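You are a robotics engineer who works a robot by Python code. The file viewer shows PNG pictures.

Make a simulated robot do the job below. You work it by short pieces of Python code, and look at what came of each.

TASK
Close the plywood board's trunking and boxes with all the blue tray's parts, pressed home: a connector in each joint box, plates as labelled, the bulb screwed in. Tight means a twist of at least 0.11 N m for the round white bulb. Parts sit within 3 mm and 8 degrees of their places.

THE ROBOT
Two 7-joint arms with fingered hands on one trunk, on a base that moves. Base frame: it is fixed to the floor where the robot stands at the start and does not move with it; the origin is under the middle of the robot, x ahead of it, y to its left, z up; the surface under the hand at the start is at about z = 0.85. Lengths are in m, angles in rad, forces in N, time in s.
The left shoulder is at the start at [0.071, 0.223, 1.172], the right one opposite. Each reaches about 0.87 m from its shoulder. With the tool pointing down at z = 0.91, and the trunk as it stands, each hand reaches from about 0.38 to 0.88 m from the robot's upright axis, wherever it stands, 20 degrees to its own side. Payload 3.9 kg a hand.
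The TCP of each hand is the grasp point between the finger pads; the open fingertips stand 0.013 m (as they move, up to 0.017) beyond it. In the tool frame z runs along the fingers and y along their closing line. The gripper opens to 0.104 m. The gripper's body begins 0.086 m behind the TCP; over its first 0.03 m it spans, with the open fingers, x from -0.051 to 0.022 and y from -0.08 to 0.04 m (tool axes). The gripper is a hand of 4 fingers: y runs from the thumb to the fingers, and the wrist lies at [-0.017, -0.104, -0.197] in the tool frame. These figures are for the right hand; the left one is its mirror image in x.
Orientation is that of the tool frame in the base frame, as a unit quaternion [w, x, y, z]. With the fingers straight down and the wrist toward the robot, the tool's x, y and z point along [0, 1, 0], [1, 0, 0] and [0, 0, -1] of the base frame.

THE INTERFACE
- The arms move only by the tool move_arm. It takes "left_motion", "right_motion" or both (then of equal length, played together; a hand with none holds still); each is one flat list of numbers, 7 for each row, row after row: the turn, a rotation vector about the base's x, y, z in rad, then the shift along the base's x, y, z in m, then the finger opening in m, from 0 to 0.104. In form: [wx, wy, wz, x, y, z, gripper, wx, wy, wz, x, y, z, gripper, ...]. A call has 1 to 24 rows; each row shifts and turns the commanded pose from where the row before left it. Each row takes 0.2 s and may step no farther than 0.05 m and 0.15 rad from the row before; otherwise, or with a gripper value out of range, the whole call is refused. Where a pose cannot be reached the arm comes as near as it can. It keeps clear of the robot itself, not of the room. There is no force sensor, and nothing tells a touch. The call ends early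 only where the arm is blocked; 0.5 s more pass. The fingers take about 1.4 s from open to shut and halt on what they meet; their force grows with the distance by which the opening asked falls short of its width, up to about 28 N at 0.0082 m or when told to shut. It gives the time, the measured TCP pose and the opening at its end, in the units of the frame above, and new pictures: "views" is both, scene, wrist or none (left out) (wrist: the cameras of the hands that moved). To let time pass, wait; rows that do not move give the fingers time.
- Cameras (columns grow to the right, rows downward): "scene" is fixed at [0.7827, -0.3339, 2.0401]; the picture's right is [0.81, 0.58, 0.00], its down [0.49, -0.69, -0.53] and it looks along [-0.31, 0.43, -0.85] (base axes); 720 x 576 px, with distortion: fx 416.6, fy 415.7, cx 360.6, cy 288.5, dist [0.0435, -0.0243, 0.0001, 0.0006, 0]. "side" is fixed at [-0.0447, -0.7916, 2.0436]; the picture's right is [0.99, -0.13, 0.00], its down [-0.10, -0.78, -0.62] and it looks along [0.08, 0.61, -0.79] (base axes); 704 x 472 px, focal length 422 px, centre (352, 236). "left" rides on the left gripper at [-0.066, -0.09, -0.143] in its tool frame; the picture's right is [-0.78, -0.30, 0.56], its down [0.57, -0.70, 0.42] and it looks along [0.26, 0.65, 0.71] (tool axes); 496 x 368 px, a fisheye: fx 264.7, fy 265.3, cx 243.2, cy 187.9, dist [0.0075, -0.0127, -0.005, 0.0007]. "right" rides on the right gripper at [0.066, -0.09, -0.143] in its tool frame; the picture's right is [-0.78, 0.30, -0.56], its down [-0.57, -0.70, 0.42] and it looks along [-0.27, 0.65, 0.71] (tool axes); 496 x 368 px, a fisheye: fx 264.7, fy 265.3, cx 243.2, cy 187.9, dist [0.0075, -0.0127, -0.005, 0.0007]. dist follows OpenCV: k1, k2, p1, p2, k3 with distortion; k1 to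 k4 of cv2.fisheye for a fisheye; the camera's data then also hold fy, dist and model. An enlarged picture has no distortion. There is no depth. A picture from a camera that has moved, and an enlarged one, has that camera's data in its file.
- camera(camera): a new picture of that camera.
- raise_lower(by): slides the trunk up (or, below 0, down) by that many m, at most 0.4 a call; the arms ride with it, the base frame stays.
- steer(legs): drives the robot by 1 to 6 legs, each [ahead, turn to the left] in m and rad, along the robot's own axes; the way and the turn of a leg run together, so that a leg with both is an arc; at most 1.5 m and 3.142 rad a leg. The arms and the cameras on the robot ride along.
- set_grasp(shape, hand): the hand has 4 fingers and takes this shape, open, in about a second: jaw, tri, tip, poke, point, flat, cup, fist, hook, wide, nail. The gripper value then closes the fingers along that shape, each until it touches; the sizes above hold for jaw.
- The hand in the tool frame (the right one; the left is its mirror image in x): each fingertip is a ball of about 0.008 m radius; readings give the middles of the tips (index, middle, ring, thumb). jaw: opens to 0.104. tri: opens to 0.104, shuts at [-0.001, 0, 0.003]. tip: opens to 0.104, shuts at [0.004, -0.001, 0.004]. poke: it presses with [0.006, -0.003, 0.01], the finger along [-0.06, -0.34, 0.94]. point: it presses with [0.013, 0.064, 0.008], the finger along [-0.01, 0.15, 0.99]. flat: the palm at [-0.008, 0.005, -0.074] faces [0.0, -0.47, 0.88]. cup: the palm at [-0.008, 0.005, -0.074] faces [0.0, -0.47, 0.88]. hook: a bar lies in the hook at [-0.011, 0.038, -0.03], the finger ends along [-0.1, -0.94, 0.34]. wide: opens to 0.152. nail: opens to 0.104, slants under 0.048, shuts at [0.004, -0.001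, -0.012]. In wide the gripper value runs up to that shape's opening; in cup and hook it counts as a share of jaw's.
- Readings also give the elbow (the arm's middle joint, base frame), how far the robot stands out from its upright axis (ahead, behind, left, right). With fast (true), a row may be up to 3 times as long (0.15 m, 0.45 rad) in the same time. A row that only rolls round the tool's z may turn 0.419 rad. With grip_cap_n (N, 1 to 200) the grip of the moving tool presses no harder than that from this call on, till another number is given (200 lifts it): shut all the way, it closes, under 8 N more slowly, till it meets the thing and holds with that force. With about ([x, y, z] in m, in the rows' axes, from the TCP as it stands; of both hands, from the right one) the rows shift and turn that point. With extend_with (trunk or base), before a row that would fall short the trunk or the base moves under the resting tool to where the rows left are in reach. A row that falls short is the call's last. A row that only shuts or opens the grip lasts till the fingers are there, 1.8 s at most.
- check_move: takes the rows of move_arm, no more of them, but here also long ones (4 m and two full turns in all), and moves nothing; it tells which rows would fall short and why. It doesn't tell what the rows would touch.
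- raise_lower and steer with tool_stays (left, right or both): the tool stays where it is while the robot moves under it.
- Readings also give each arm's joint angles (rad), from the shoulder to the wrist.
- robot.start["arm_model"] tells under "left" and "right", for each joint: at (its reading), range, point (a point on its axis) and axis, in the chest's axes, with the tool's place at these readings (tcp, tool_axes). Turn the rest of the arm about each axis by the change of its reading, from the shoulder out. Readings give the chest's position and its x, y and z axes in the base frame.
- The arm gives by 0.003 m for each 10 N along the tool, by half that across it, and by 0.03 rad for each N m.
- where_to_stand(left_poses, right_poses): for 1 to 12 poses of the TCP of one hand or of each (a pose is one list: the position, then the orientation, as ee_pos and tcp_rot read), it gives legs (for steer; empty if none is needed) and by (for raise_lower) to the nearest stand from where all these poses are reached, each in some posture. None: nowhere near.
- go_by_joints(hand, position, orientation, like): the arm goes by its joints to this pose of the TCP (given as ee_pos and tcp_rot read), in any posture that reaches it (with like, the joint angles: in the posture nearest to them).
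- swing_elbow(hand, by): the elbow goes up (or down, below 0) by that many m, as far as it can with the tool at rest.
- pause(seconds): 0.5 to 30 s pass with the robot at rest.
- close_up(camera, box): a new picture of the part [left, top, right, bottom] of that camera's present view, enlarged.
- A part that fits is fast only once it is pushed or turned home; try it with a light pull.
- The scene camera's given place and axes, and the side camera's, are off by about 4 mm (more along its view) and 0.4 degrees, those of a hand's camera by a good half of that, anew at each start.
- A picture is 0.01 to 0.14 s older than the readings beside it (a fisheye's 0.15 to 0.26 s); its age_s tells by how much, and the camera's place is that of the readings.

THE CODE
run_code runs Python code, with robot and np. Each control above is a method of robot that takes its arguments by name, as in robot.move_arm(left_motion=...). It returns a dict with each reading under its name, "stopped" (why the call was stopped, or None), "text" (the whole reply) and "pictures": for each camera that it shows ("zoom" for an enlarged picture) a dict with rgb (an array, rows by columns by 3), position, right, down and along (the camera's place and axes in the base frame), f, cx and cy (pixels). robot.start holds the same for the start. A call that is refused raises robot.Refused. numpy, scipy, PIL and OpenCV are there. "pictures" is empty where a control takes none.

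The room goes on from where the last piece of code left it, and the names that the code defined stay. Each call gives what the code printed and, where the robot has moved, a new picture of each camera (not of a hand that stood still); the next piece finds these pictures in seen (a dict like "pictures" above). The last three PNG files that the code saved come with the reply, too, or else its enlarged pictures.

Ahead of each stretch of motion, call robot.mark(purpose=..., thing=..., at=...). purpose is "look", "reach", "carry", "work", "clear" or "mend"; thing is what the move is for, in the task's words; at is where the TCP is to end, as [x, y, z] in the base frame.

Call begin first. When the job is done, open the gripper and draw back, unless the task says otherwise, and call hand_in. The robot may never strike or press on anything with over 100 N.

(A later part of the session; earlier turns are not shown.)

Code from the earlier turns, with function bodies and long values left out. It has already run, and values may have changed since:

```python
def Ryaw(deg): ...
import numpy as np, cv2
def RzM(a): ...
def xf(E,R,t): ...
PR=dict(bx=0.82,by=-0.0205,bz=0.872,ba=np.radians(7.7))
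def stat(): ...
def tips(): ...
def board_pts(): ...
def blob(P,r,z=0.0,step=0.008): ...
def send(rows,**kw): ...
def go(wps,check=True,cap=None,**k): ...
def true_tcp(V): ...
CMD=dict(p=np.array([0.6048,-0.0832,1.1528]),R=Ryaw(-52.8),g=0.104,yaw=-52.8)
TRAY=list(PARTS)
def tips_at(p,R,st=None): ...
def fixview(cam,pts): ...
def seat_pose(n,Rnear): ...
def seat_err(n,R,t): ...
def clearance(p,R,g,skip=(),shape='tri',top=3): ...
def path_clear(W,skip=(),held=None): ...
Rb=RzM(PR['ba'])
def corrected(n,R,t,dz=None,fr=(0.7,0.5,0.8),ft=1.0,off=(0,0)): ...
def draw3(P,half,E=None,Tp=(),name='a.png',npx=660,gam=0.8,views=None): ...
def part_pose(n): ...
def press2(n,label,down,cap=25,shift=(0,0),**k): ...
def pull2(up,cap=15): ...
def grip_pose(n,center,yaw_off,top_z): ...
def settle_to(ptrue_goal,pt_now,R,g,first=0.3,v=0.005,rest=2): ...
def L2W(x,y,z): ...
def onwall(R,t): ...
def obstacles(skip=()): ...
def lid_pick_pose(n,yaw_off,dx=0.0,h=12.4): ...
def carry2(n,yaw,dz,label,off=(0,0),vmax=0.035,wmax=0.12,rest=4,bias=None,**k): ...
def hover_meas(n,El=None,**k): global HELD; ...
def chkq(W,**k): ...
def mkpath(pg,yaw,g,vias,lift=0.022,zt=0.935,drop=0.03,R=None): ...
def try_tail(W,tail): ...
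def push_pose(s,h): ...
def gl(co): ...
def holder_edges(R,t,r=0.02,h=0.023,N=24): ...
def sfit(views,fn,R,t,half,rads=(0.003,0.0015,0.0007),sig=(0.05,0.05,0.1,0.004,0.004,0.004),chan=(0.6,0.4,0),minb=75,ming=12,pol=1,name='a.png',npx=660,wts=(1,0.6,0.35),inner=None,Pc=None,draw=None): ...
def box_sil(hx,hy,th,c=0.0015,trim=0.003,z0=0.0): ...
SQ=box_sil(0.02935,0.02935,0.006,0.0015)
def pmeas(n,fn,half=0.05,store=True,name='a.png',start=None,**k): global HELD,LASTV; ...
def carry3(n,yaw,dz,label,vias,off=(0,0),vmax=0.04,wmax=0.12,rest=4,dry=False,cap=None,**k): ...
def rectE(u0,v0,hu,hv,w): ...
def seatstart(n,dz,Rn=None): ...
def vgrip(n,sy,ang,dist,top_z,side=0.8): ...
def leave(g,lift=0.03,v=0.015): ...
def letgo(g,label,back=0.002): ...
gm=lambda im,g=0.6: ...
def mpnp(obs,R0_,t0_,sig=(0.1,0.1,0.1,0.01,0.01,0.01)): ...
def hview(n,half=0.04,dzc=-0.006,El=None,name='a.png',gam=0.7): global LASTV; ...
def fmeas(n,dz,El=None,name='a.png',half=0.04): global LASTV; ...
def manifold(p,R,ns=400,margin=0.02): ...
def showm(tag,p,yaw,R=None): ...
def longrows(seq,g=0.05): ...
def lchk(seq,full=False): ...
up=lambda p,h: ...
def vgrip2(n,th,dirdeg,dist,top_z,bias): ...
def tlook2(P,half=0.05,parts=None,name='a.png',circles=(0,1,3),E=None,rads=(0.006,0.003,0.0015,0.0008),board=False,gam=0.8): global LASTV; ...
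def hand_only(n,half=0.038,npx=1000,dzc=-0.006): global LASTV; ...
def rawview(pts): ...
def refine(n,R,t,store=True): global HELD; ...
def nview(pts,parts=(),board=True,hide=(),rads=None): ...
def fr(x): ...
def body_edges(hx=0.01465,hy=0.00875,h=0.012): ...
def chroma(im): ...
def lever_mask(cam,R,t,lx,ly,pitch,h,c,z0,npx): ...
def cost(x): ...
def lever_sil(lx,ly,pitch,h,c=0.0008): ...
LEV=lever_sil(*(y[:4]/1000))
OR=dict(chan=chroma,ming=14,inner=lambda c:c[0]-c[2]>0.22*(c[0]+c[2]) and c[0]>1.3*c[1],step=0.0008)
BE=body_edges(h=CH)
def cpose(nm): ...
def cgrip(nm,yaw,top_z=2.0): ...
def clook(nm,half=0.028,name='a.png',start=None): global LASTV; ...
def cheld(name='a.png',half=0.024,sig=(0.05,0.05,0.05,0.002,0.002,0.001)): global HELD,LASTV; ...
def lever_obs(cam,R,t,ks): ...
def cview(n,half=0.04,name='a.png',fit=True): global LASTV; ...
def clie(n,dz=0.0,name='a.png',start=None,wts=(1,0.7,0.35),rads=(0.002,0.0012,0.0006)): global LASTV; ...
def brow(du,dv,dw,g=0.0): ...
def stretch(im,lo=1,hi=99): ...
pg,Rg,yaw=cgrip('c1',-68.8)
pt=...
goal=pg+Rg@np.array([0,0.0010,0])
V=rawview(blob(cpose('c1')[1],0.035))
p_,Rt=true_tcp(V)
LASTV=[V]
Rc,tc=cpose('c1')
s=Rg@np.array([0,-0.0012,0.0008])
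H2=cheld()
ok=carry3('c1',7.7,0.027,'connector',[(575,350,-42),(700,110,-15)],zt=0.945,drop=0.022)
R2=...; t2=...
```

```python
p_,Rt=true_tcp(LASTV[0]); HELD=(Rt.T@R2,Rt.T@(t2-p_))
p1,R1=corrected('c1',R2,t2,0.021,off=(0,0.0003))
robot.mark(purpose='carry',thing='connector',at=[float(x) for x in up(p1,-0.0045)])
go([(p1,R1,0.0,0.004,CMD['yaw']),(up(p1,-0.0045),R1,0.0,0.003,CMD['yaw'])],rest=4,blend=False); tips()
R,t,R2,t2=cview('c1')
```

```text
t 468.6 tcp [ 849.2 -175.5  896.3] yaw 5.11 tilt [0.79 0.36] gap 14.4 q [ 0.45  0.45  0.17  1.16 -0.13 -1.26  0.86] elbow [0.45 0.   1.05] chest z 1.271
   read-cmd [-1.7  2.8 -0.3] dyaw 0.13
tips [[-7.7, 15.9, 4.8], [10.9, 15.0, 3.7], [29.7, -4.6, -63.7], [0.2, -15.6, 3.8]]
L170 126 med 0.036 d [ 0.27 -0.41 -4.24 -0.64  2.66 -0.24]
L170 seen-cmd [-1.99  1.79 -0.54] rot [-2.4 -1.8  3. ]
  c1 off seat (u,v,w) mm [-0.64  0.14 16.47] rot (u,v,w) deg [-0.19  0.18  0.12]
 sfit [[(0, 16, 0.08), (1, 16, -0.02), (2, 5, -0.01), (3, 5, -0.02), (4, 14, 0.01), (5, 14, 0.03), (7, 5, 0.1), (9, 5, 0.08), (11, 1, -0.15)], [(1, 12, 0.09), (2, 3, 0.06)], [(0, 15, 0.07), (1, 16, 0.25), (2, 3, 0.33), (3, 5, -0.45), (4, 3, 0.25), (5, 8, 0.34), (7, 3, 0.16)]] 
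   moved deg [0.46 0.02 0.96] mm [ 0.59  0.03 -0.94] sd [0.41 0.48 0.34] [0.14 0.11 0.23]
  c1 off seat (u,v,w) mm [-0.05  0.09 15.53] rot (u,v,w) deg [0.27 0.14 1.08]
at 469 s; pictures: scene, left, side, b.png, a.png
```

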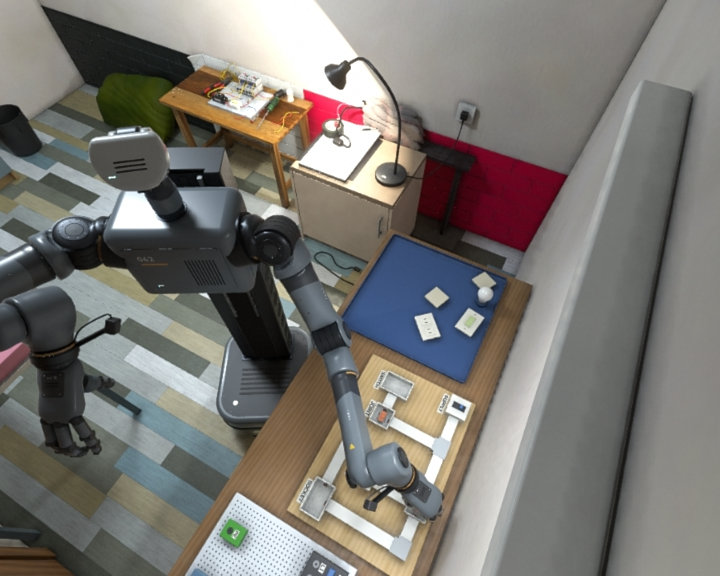

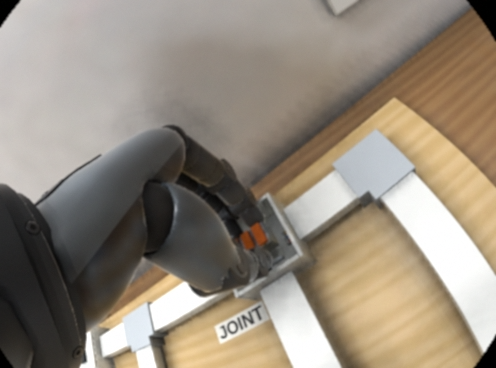

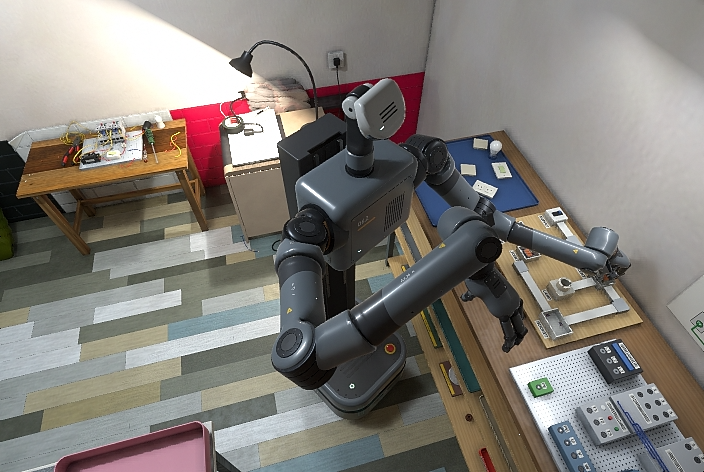

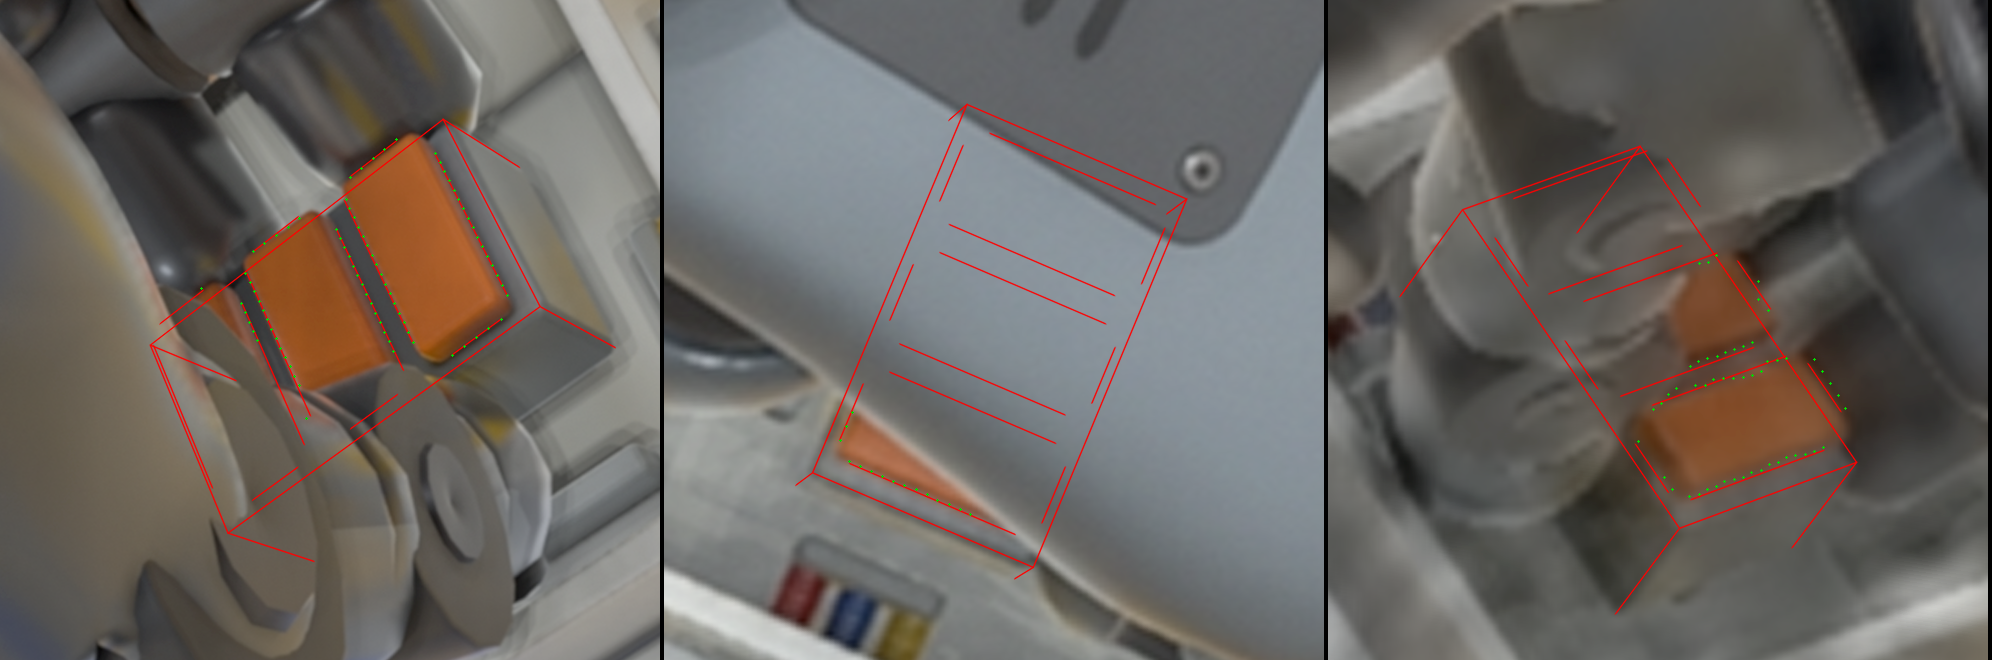

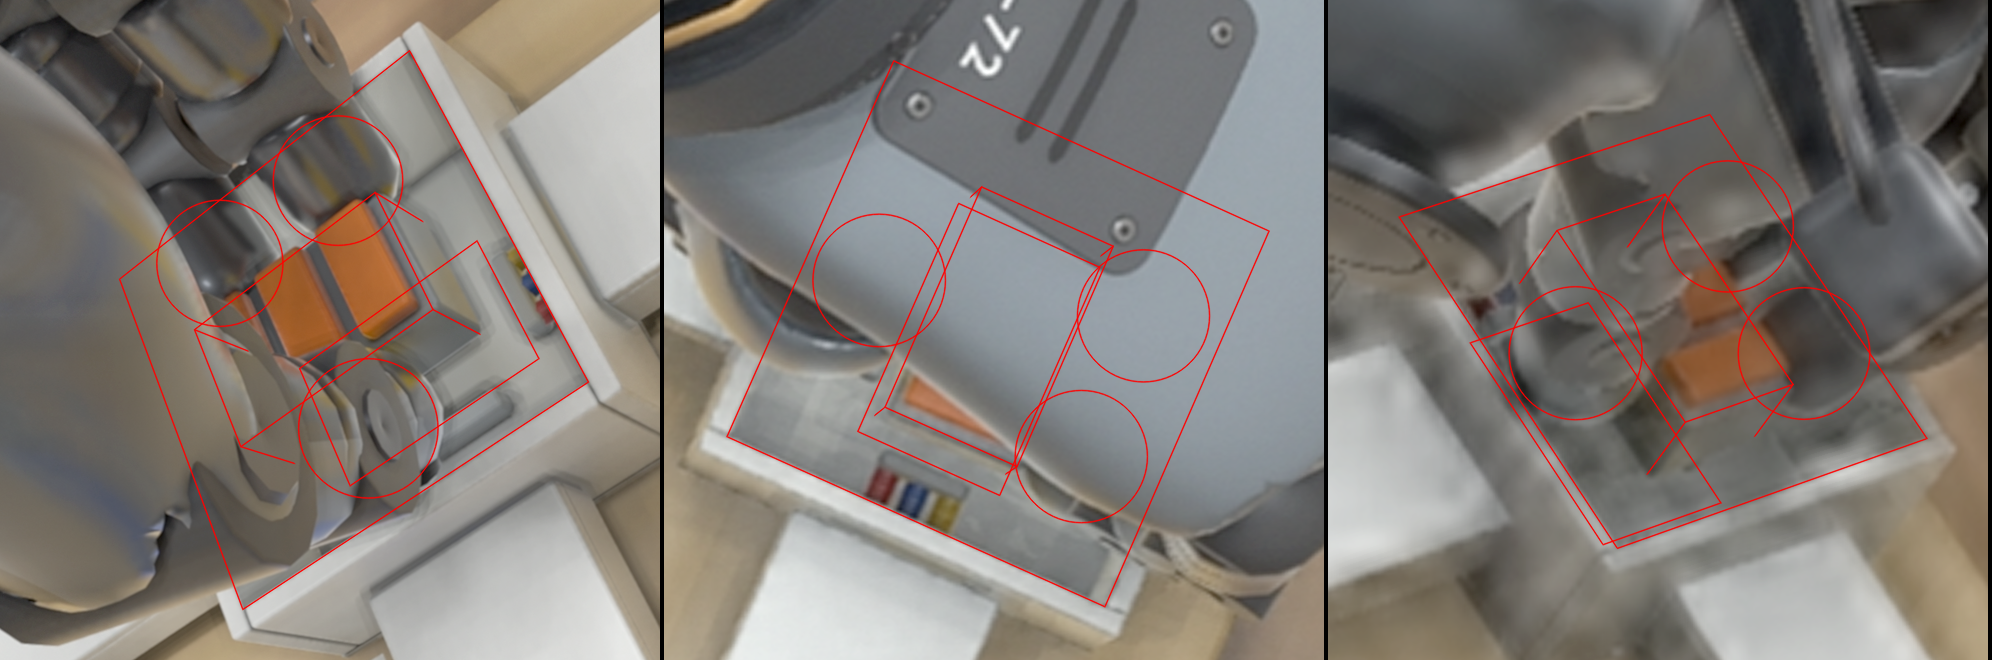

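```python
robot.mark(purpose='carry',thing='connector, into its pocket',at=[float(x) for x in CMD['p']])
send([brow(0.3,0.3,0,0.0095)]+[[0,0,0,0,0,0,g] for g in (0.0126,0.0157,0.0188,0.0219,0.0219)]); stat(); tips()
R,t=clie('c1',0.001)
```

```text
t 470.7 tcp [ 850.1 -175.6  897.7] yaw 5.11 tilt [0.8 0.2] gap 22.3 q [ 0.45  0.45  0.18  1.16 -0.13 -1.26  0.86] elbow [0.45 0.   1.05] chest z 1.271
tips [[-8.3, 18.5, 3.4], [10.1, 17.5, 3.1], [29.7, -4.6, -63.7], [-0.7, -17.8, 3.9]]
L171 124 med 0.052 d [-0.27 -0.82 -4.22 -1.55  1.92 -1.03]
L171 seen-cmd [-1.7   1.87  0.84] rot [-1.9 -1.6  3.5]
 sfit [[(0, 16, 0.05), (1, 16, -0.01), (2, 5, 0.0), (3, 5, 0.03), (4, 9, -0.02), (5, 16, -0.01), (6, 1, -0.24), (7, 5, 0.02), (8, 4, 0.07), (9, 5, 0.01), (11, 5, -0.03)], [(1, 16, 0.05), (2, 5, 0.03), (3, 2, 0.07)], [(0, 15, 0.05), (1, 16, 0.35), (2, 4, 0.4), (3, 5, -0.27), (5, 14, 0.41), (7, 5, -0.03)]] 
   moved deg [-0.13  0.78  1.37] mm [ 0.4  -0.05 -1.21] sd [0.47 0.92 0.29] [0.1  0.08 0.19]
  c1 off seat (u,v,w) mm [ 0.39 -0.1  -0.81] rot (u,v,w) deg [-0.02  0.79  1.37]
at 471 s; pictures: scene, left, side, a.png
```

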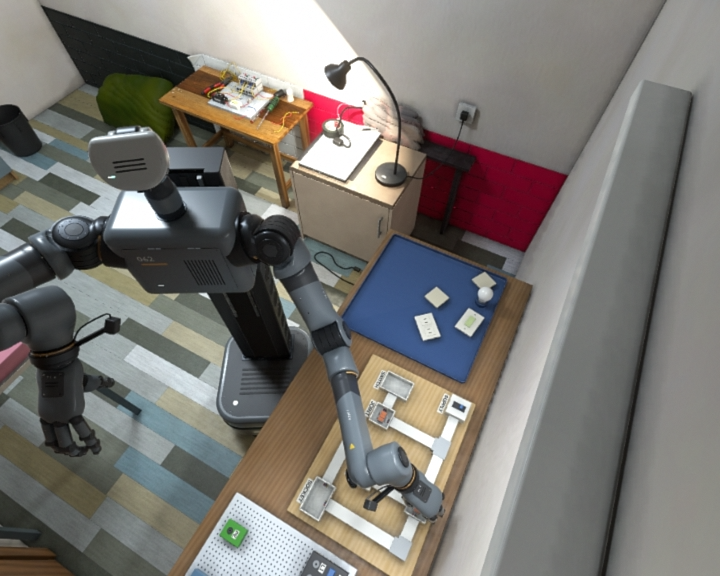

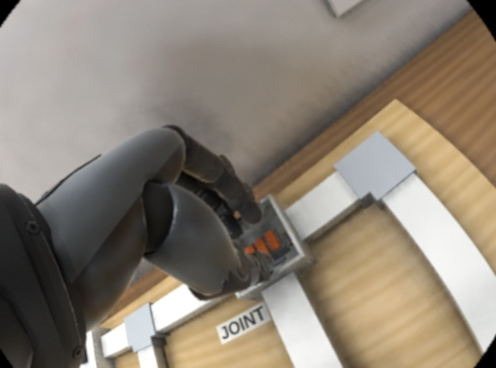

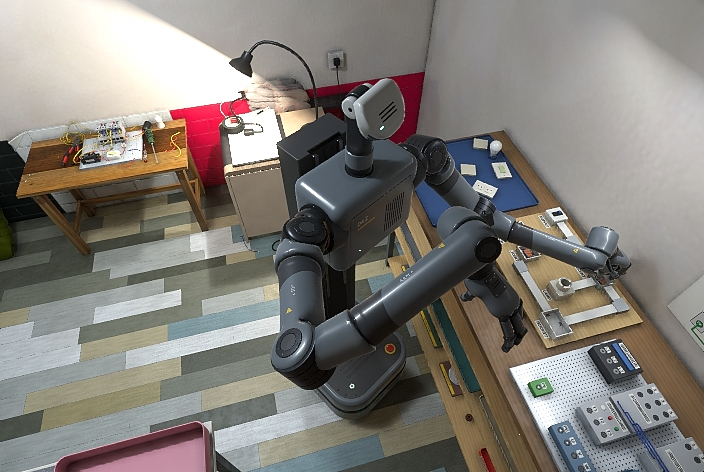

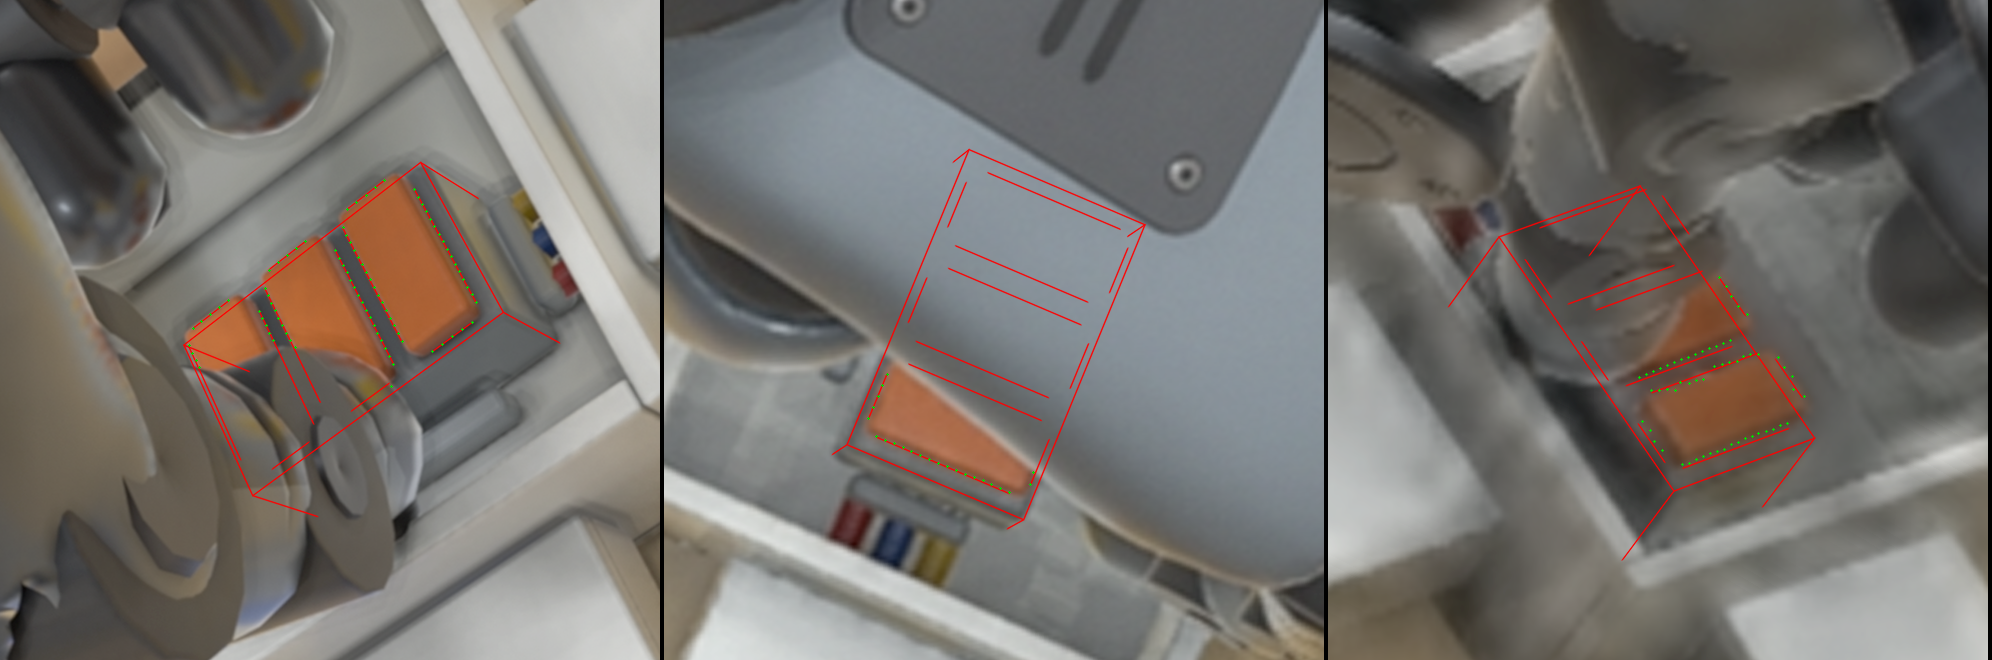

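```python
ts=seat_pose('c1',R)[1]; print(ts)
robot.mark(purpose='reach',thing='connector, to press it',at=[float(x) for x in CMD['p']+Rb@np.array([-0.004,0,-0.005])])
send([brow(0,0,0,0.012),brow(-2,0,0,0.0),brow(-2,0,0,0.0),brow(0,0,-2,0.0),brow(0,0,-2,0),brow(0,0,0,0),brow(0,0,0,0)],grip_cap_n=20); stat(); tips()
V=nview(np.concatenate([blob(ts,0.036),board_pts()]),hide=('c1',)); p_,Rt=true_tcp(V); LASTV=[V,fixview('scene',blob(ts,0.036)),fixview('side',blob(ts,0.036))]
Tp=tips_at(p_,Rt)
print(np.round((Tp[[0,1,3]]-ts)@Rb*1000,1))
draw3(ts,0.04,list(xf(BE,R,t)),Tp[[0,1,3]])
```

```text
[ 0.8492 -0.175   0.8777]
t 472.6 tcp [ 844.8 -177.3  893.1] yaw 5.11 tilt [0.88 0.28] gap 0.1 q [ 0.44  0.44  0.17  1.17 -0.14 -1.26  0.87] elbow [0.45 0.   1.05] chest z 1.271
tips [[-7.1, 4.9, 4.3], [10.2, 1.8, 2.3], [29.6, -7.4, -61.0], [0.5, -2.9, 1.6]]
L172 142 med 0.053 d [ 0.16 -0.94 -4.55 -1.25  2.39 -0.72]
L172 seen-cmd [-1.93  1.98  0.25] rot [-2.1 -2.1  3.5]
[[ 0.5 -8.2 10.7]
 [-1.9  9.2 13. ]
 [-7.  -0.3 13.5]]
at 473 s; pictures: scene, left, side, a.png
```

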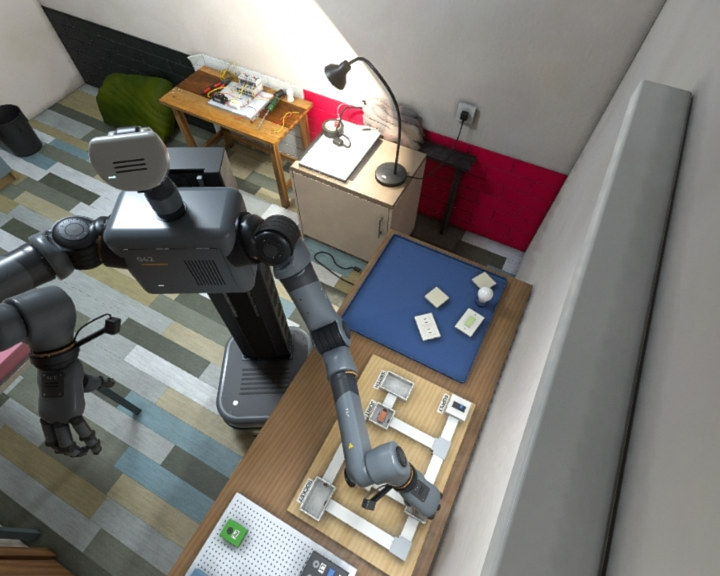

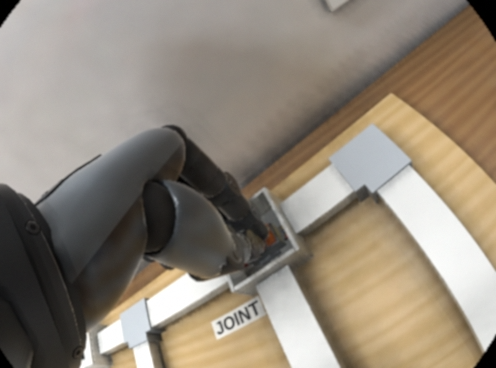

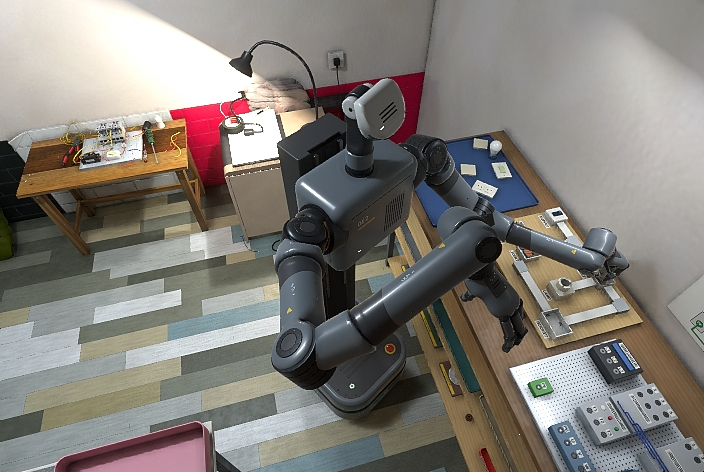

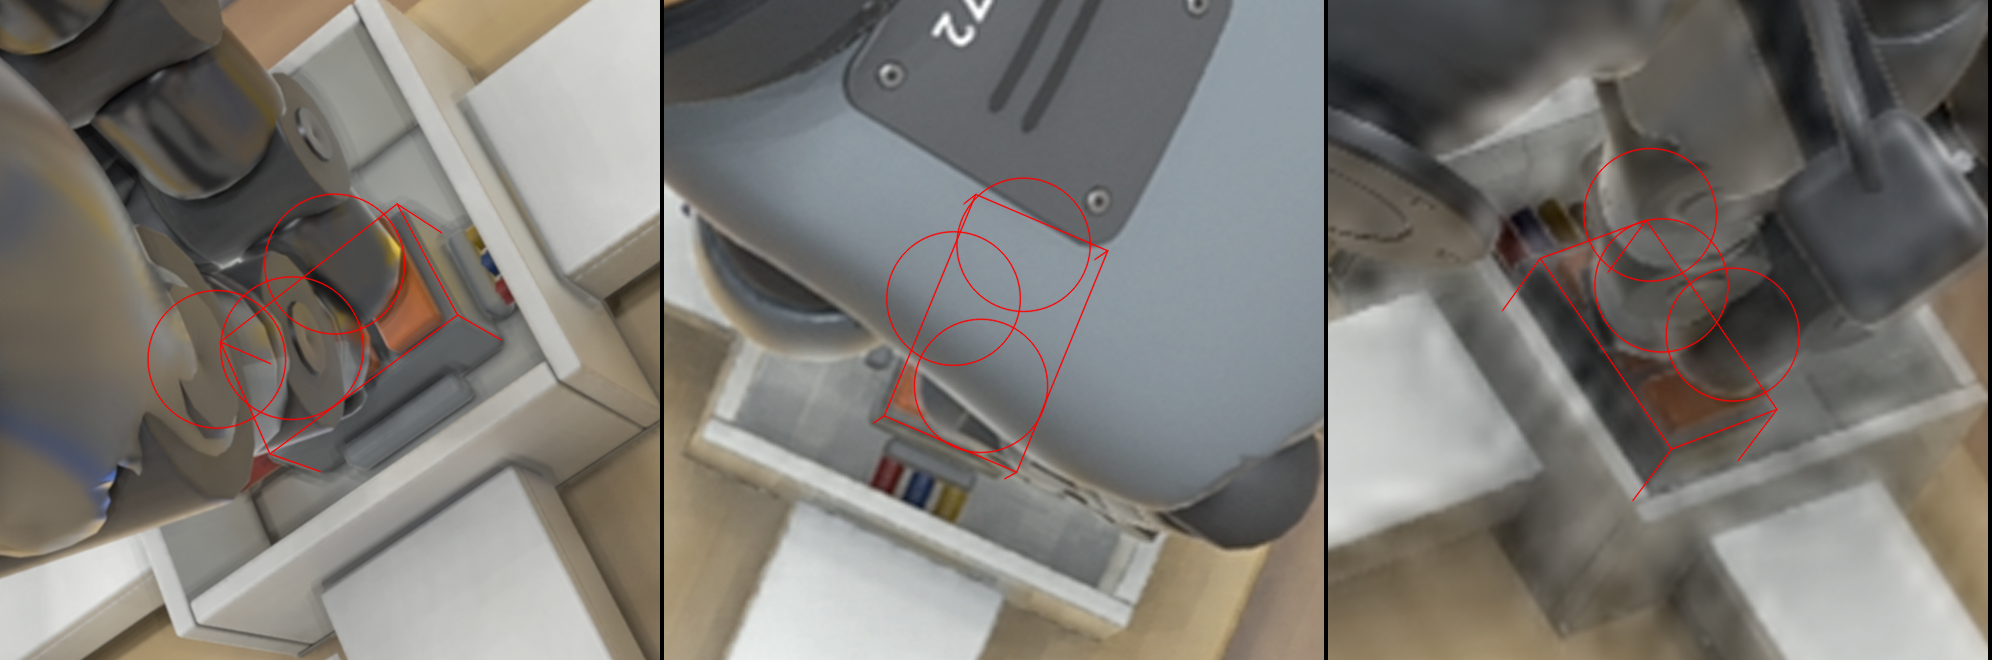

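```python
press2('c1','connector',0.011,cap=26); tips()
R,t=clie('c1',0.0,start=(R,t),rads=(0.0012,0.0006))
```

```text
t 474.2 tcp [ 845.3 -176.1  893.1] yaw 5.02 tilt [ 0.75 -0.53] gap 0.1 q [ 0.44  0.44  0.17  1.16 -0.15 -1.24  0.87] elbow [0.44 0.   1.05] chest z 1.271
   give 11.5
tips [[-7.1, 4.9, 4.3], [10.2, 1.8, 2.3], [30.0, -5.2, -63.8], [0.5, -2.9, 1.6]]
L173 119 med 0.141 d [-7.72 -7.91 -0.39 -6.04 -0.95 -2.34]
L173 seen-cmd [0.7  3.48 5.49] rot [7.5 1.9 7.9]
 sfit [[(0, 3, 0.25), (1, 12, 0.03), (2, 5, -0.06), (5, 6, -0.18)], [(1, 3, 0.27), (2, 4, -0.02)], [(0, 4, 0.35), (1, 5, 0.37), (2, 5, 0.28), (5, 1, 0.45), (6, 2, 0.37), (8, 5, 0.13), (10, 5, 0.24)]] 
   moved deg [-0.43 -5.24 -1.66] mm [-0.2  -0.79  0.57] sd [1.35 3.31 1.19] [0.35 0.14 0.36]
  c1 off seat (u,v,w) mm [ 0.09 -0.86 -0.24] rot (u,v,w) deg [-1.2  -4.33 -0.3 ]
at 474 s; pictures: scene, side, a.png
```

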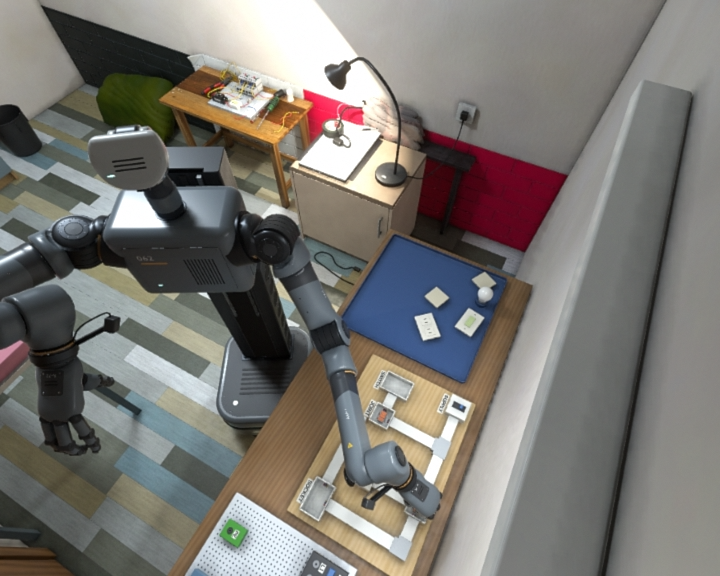

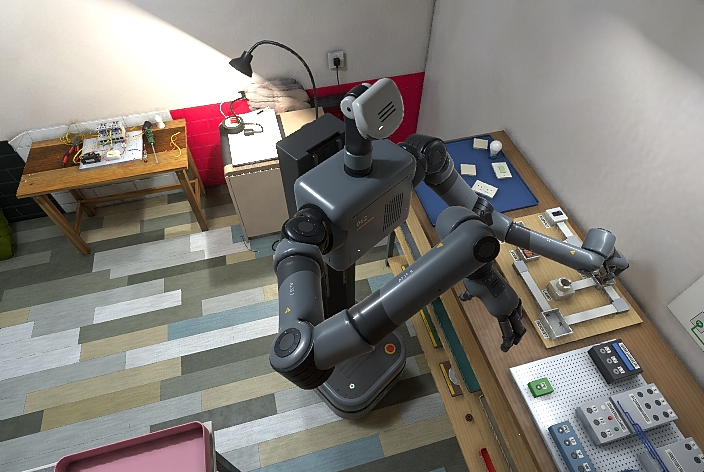

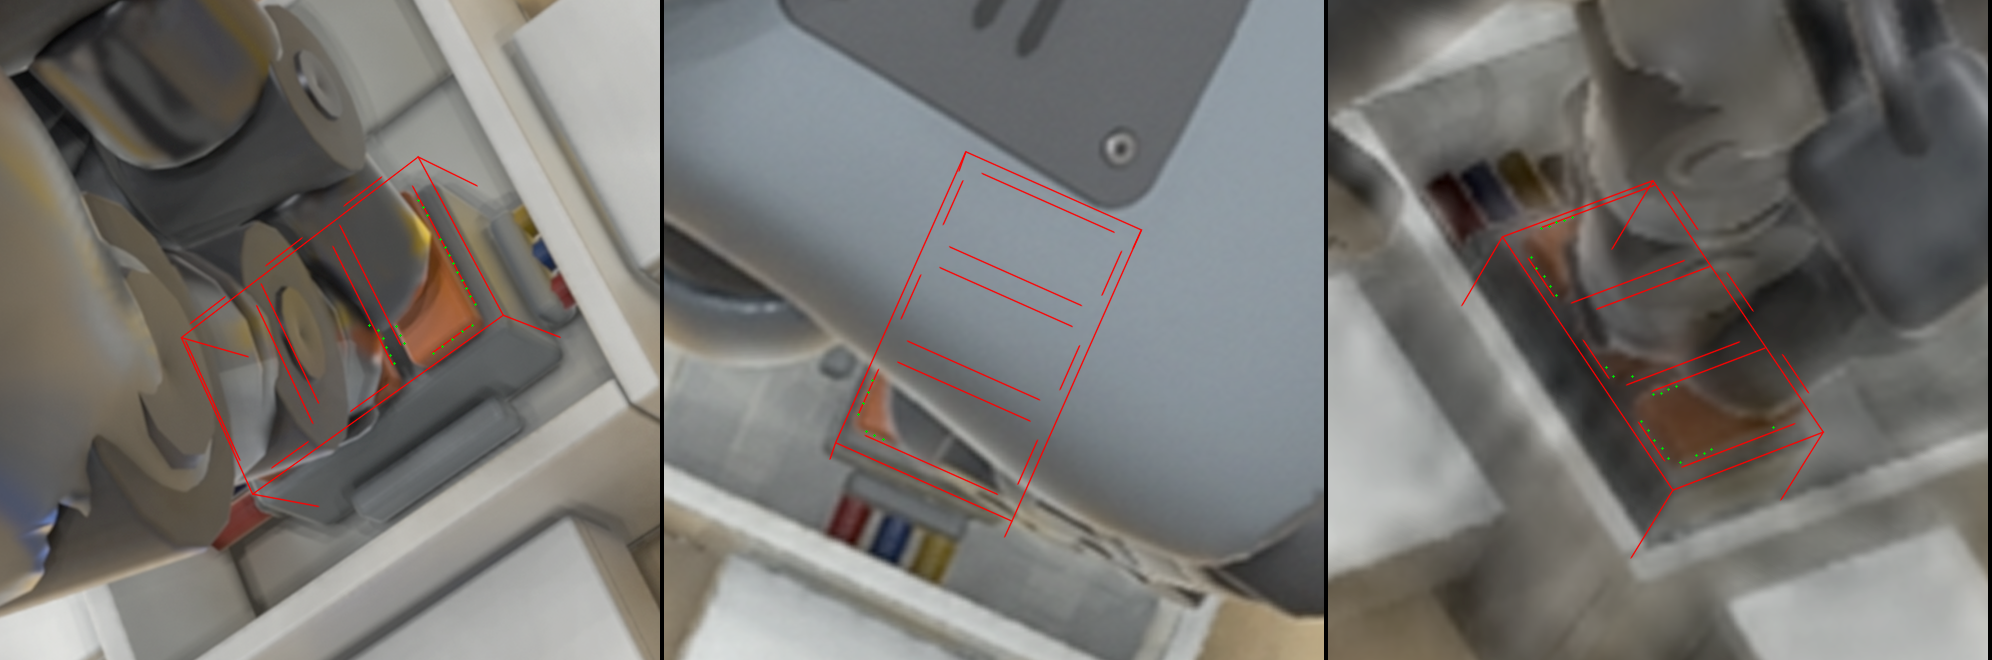

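```python
for n,offs in (('jl1',(-180,-90,-270)),('jl2',(-90,0,90)),('swP',(-90,90,0,-180)),('soP',(-90,-270,-180,0))):
    for o in offs:
        pg,Rg,yaw=grip_pose(n,(0,0),o,0.7)
        wid=0.0588 if (n.startswith('jl') or o%180==90) else 0.0868
        Q,el,mg=manifold(pg,Rg,ns=100)
        print(n,round(yaw,1),np.round(pg*1000,1),'w',wid,clearance(pg,Rg,wid+0.012,skip=(n,)),'sol',len(Q),'margin %.2f'%(mg.max() if len(mg) else -1))
for n in ('jl1','jl2','swP','soP'):
    Rs,ts=seat_pose(n,np.eye(3))
    for yaw in (7.7,-82.3,97.7):
        p=ts+np.array([0,0,0.0017]); Rg=Ryaw(yaw); Q,el,mg=manifold(p,Rg,ns=100)
        print(n,yaw,np.round(ts*1000,1),clearance(p,Rg,0.07,skip=(n,)),'sol',len(Q),'margin %.2f'%(mg.max() if len(mg) else -1))
```

```text
jl1 -13.8 [580.3 388.  867.8] w 0.0588 [(41.1, 'soP'), (46.8, 'swP'), (76.8, 'bulb')] sol 52 margin 0.63
jl1 76.2 [580.7 389.4 867.8] w 0.0588 [(24.5, 'soP'), (78.4, 'bulb'), (78.8, 'swP')] sol 76 margin 0.56
jl1 -103.8 [579.  388.4 867.8] w 0.0588 [(15.2, 'soP'), (78.8, 'swP'), (83.2, 'bulb')] sol 49 margin 0.59
jl2 -21.4 [678.4 534.9 867.8] w 0.0588 [(8.5, 'rim'), (13.3, 'bulb'), (18.9, 'ring')] sol 0 margin -1.00
jl2 68.6 [679.  536.2 867.8] w 0.0588 [(-8.0, 'rim'), (14.9, 'bulb'), (26.2, 'ring')] sol 82 margin 0.93
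jl2 158.6 [677.7 536.7 867.8] w 0.0588 [(4.9, 'rim'), (17.8, 'bulb'), (28.5, 'ring')] sol 0 margin -1.00
swP -2.9 [712.3 368.2 867.5] w 0.0588 [(-3.5, 'rim'), (34.5, 'bulb'), (51.4, 'jl1')] sol 63 margin 0.80
swP 177.1 [710.9 369.7 867.5] w 0.0588 [(-0.3, 'rim'), (47.0, 'jl1'), (54.9, 'bulb')] sol 0 margin -1.00
swP 87.1 [712.3 369.6 867.5] w 0.0868 [(6.3, 'bulb'), (10.0, 'ring'), (22.5, 'rim')] sol 73 margin 0.80
swP -92.9 [710.9 368.3 867.5] w 0.0868 [(9.1, 'bulb'), (11.7, 'ring'), (31.9, 'rim')] sol 0 margin -1.00
soP 49.5 [611.3 276.7 867.5] w 0.0588 [(30.5, 'swP'), (39.2, 'jl1'), (76.4, 'rim')] sol 69 margin 0.45
soP -130.5 [609.3 276.5 867.5] w 0.0588 [(36.5, 'swP'), (48.9, 'jl1'), (67.7, 'rim')] sol 51 margin 0.72
soP -40.5 [610.4 275.6 867.5] w 0.0868 [(39.2, 'jl1'), (57.6, 'rim'), (59.3, 'swP')] sol 74 margin 0.58
soP 139.5 [610.2 277.6 867.5] w 0.0868 [(30.3, 'jl1'), (64.8, 'rim'), (82.2, 'swP')] sol 53 margin 0.64
jl1 7.7 [ 849.2 -175.   895.6] [(6.7, 'runE'), (7.4, 'J2'), (18.5, 'wall')] sol 72 margin 1.02
jl1 -82.3 [ 849.2 -175.   895.6] [(6.0, 'runG'), (6.7, 'runD'), (7.4, 'J2')] sol 69 margin 0.77
jl1 97.7 [ 849.2 -175.   895.6] [(6.0, 'runD'), (6.7, 'runG'), (7.4, 'J2')] sol 0 margin -1.00
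jl2 7.7 [653.  -45.  895.6] [(6.0, 'runC'), (7.4, 'J1'), (19.2, 'cap')] sol 61 margin 0.49
jl2 -82.3 [653.  -45.  895.6] [(6.7, 'runH'), (7.4, 'J1'), (18.2, 'switch')] sol 78 margin 0.61
jl2 97.7 [653.  -45.  895.6] [(6.0, 'runH'), (7.4, 'J1'), (18.2, 'switch')] sol 50 margin 0.51
swP 7.7 [639.9  51.3 895.6] [(-3.7, 'switch'), (29.6, 'runH'), (54.6, 'J1')] sol 71 margin 0.39
swP -82.3 [639.9  51.3 895.6] [(6.0, 'runH'), (7.4, 'switch'), (18.2, 'J1')] sol 80 margin 0.52
swP 97.7 [639.9  51.3 895.6] [(6.7, 'runH'), (7.4, 'switch'), (18.2, 'J1')] sol 46 margin 0.60
soP 7.7 [ 635.8 -305.9  895.6] [(6.0, 'runA'), (7.4, 'socket'), (36.7, 'runB')] sol 40 margin 0.70
soP -82.3 [ 635.8 -305.9  895.6] [(-3.7, 'socket'), (6.7, 'runB'), (28.4, 'runA')] sol 67 margin 0.77
soP 97.7 [ 635.8 -305.9  895.6] [(-3.7, 'socket'), (6.0, 'runB'), (29.6, 'runA')] sol 47 margin 0.33
at 474 s; pictures: none, as the robot has not moved
```

```python
pg,Rg,yaw=grip_pose('jl1',(0,0),-180,0.7)
robot.mark(purpose='reach',thing='blank plate for a joint box',at=[float(x) for x in pg])
W=mkpath(up(pg,0.018),yaw,0.072,[(740,60,0),(650,250,-10)],lift=0.038,zt=0.94,drop=0.025)
W[0]=(W[0][0],W[0][1],0.0,0.012,W[0][4])
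path_clear(W)
ok,msg=chkq(W); print(ok,msg)
if ok:
    go(W,check=False,rest=4,cap=22); tips()
    Rp,tp=part_pose('jl1'); print(tp)
```

```text
rows 22 -8:J2 -3:J2 8:J2 18 23 35 36 40 41 26 36 52 63 62 59 51 44 34 23 16 14 14
True 
t 479.4 tcp [579.4 389.8 884.5] yaw -13.65 tilt [0. 0.] gap 73.1 q [-0.85  0.2   1.15  1.86  1.16 -1.11 -0.53] elbow [0.16 0.27 1.08] chest z 1.271
   read-cmd [-0.9  1.8 -1.3] dyaw 0.12
tips [[-10.8, 43.1, 3.7], [10.6, 43.0, 3.6], [29.8, -6.7, -53.9], [-0.4, -45.3, 3.1]]
[0.5798 0.3889 0.8671]
at 479 s; pictures: scene, left, side
```

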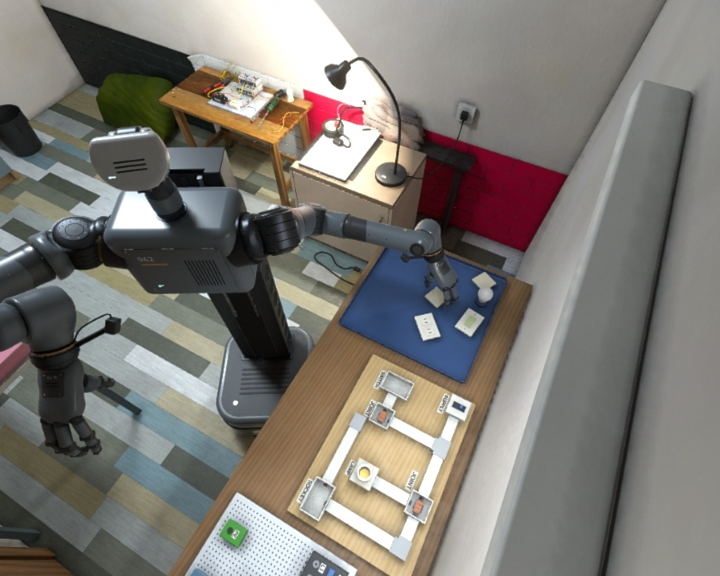

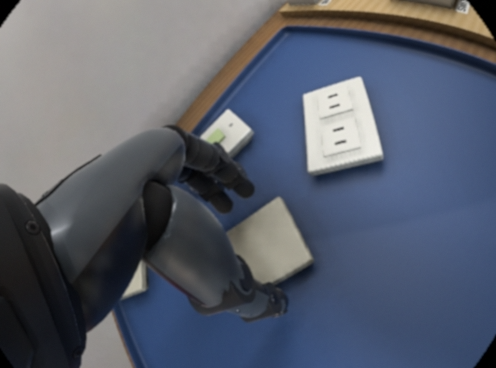

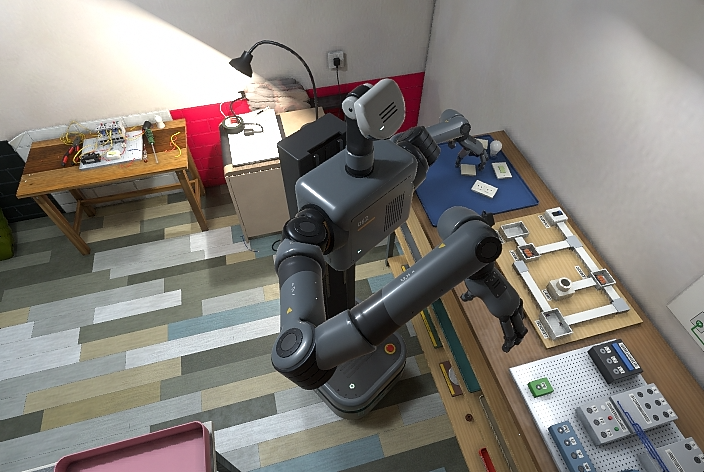

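```python
for n,nm in (('c1','b.png'),('c2','c.png')):
    Rs,ts=seat_pose(n,RzM(np.radians(97.7))); ts=ts+np.array([0,0,-0.0006]); pe=blob(ts,0.036)
    Vs=[fixview('scene',pe),fixview('side',pe)]
    R,t=sfit(Vs,LEV,Rs,ts,0.03,rads=(0.002,0.0012,0.0006),sig=(0.08,0.08,0.1,0.002,0.002,0.002),name=nm,draw=BE,wts=(1,0.6),**OR); seat_err(n,R,t)
def plook(n,fn,half=0.05,name='a.png',**k):
    """plate on the tray: its pose by the fixed cameras, and by the hand camera (arm's readings) -> true hand place"""
    global LASTV
    Rp,tp=part_pose(n); tp=np.array([tp[0],tp[1],PR['tz']+0.013]); pe=blob(tp,half)
    V=rawview(pe); p,Rt=true_tcp(V); LASTV=[V]
    R2,t2=sfit([V],fn,Rp,tp,half,rads=(0.004,0.002,0.001,0.0007),sig=(0.002,0.002,0.05,0.004,0.004,0.0008),name=name,**k)
    print('  in tool',np.round(Rt.T@(t2-p)*1000,2),'yaw',np.round(np.degrees(np.arctan2(R2[1,0],R2[0,0])),2))
    return p,Rt,R2,t2
p_,Rt,R2,t2=plook('jl1',SQ)
```

```text
sfit [[(0, 16, -0.02), (1, 16, -0.05), (2, 5, -0.15), (3, 5, -0.07), (4, 16, -0.04), (5, 16, -0.03), (6, 5, -0.08), (7, 5, -0.15), (8, 16, 0.01), (9, 16, -0.04), (10, 5, -0.02), (11, 5, -0.19)], [(0, 16, -0.06), (1, 16, 0.02), (2, 5, -0.08), (3, 5, 0.21), (4, 16, -0.08), (5, 16, 0.05), (6, 5, 0.04), (7, 5, 0.17), (8, 15, 0.19), (9, 16, 0.1), (10, 5, 0.12), (11, 5, 0.0)]] 
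   moved deg [-0.81  3.35  1.43] mm [-0.32 -0.5   0.43] sd [0.45 0.82 0.22] [0.05 0.03 0.1 ]
  c1 off seat (u,v,w) mm [-0.39 -0.46 -0.17] rot (u,v,w) deg [-0.36  3.43  1.43]
 sfit [[(0, 16, -0.0), (1, 16, 0.03), (2, 5, -0.19), (3, 5, -0.05), (4, 16, -0.04), (5, 16, 0.02), (6, 5, -0.17), (7, 5, -0.08), (8, 16, 0.06), (9, 16, 0.04), (10, 5, -0.18), (11, 5, -0.16)], [(0, 2, 0.22), (1, 16, -0.09), (2, 5, 0.07), (3, 4, -0.18), (4, 3, 0.28), (5, 16, -0.01), (6, 5, 0.19), (7, 5, 0.32), (8, 12, 0.19), (9, 16, 0.02), (10, 5, 0.18), (11, 5, -0.06)]] 
   moved deg [-0.68  1.35  1.01] mm [0.33 0.48 0.99] sd [0.4  0.85 0.26] [0.05 0.04 0.11]
  c2 off seat (u,v,w) mm [0.39 0.43 0.39] rot (u,v,w) deg [-0.49  1.43  1.01]
 sfit [[(0, 22, -0.0), (1, 42, 0.0), (2, 43, 0.0)]] 
   moved deg [ 0.01 -0.02 -0.09] mm [ 2.06 -0.56  0.43] sd [0.11 0.11 0.09] [0.12 0.04 0.22]
  in tool [ 0.64  1.43 18.29] yaw 166.14
at 479 s; pictures: b.png, c.png, a.png
```

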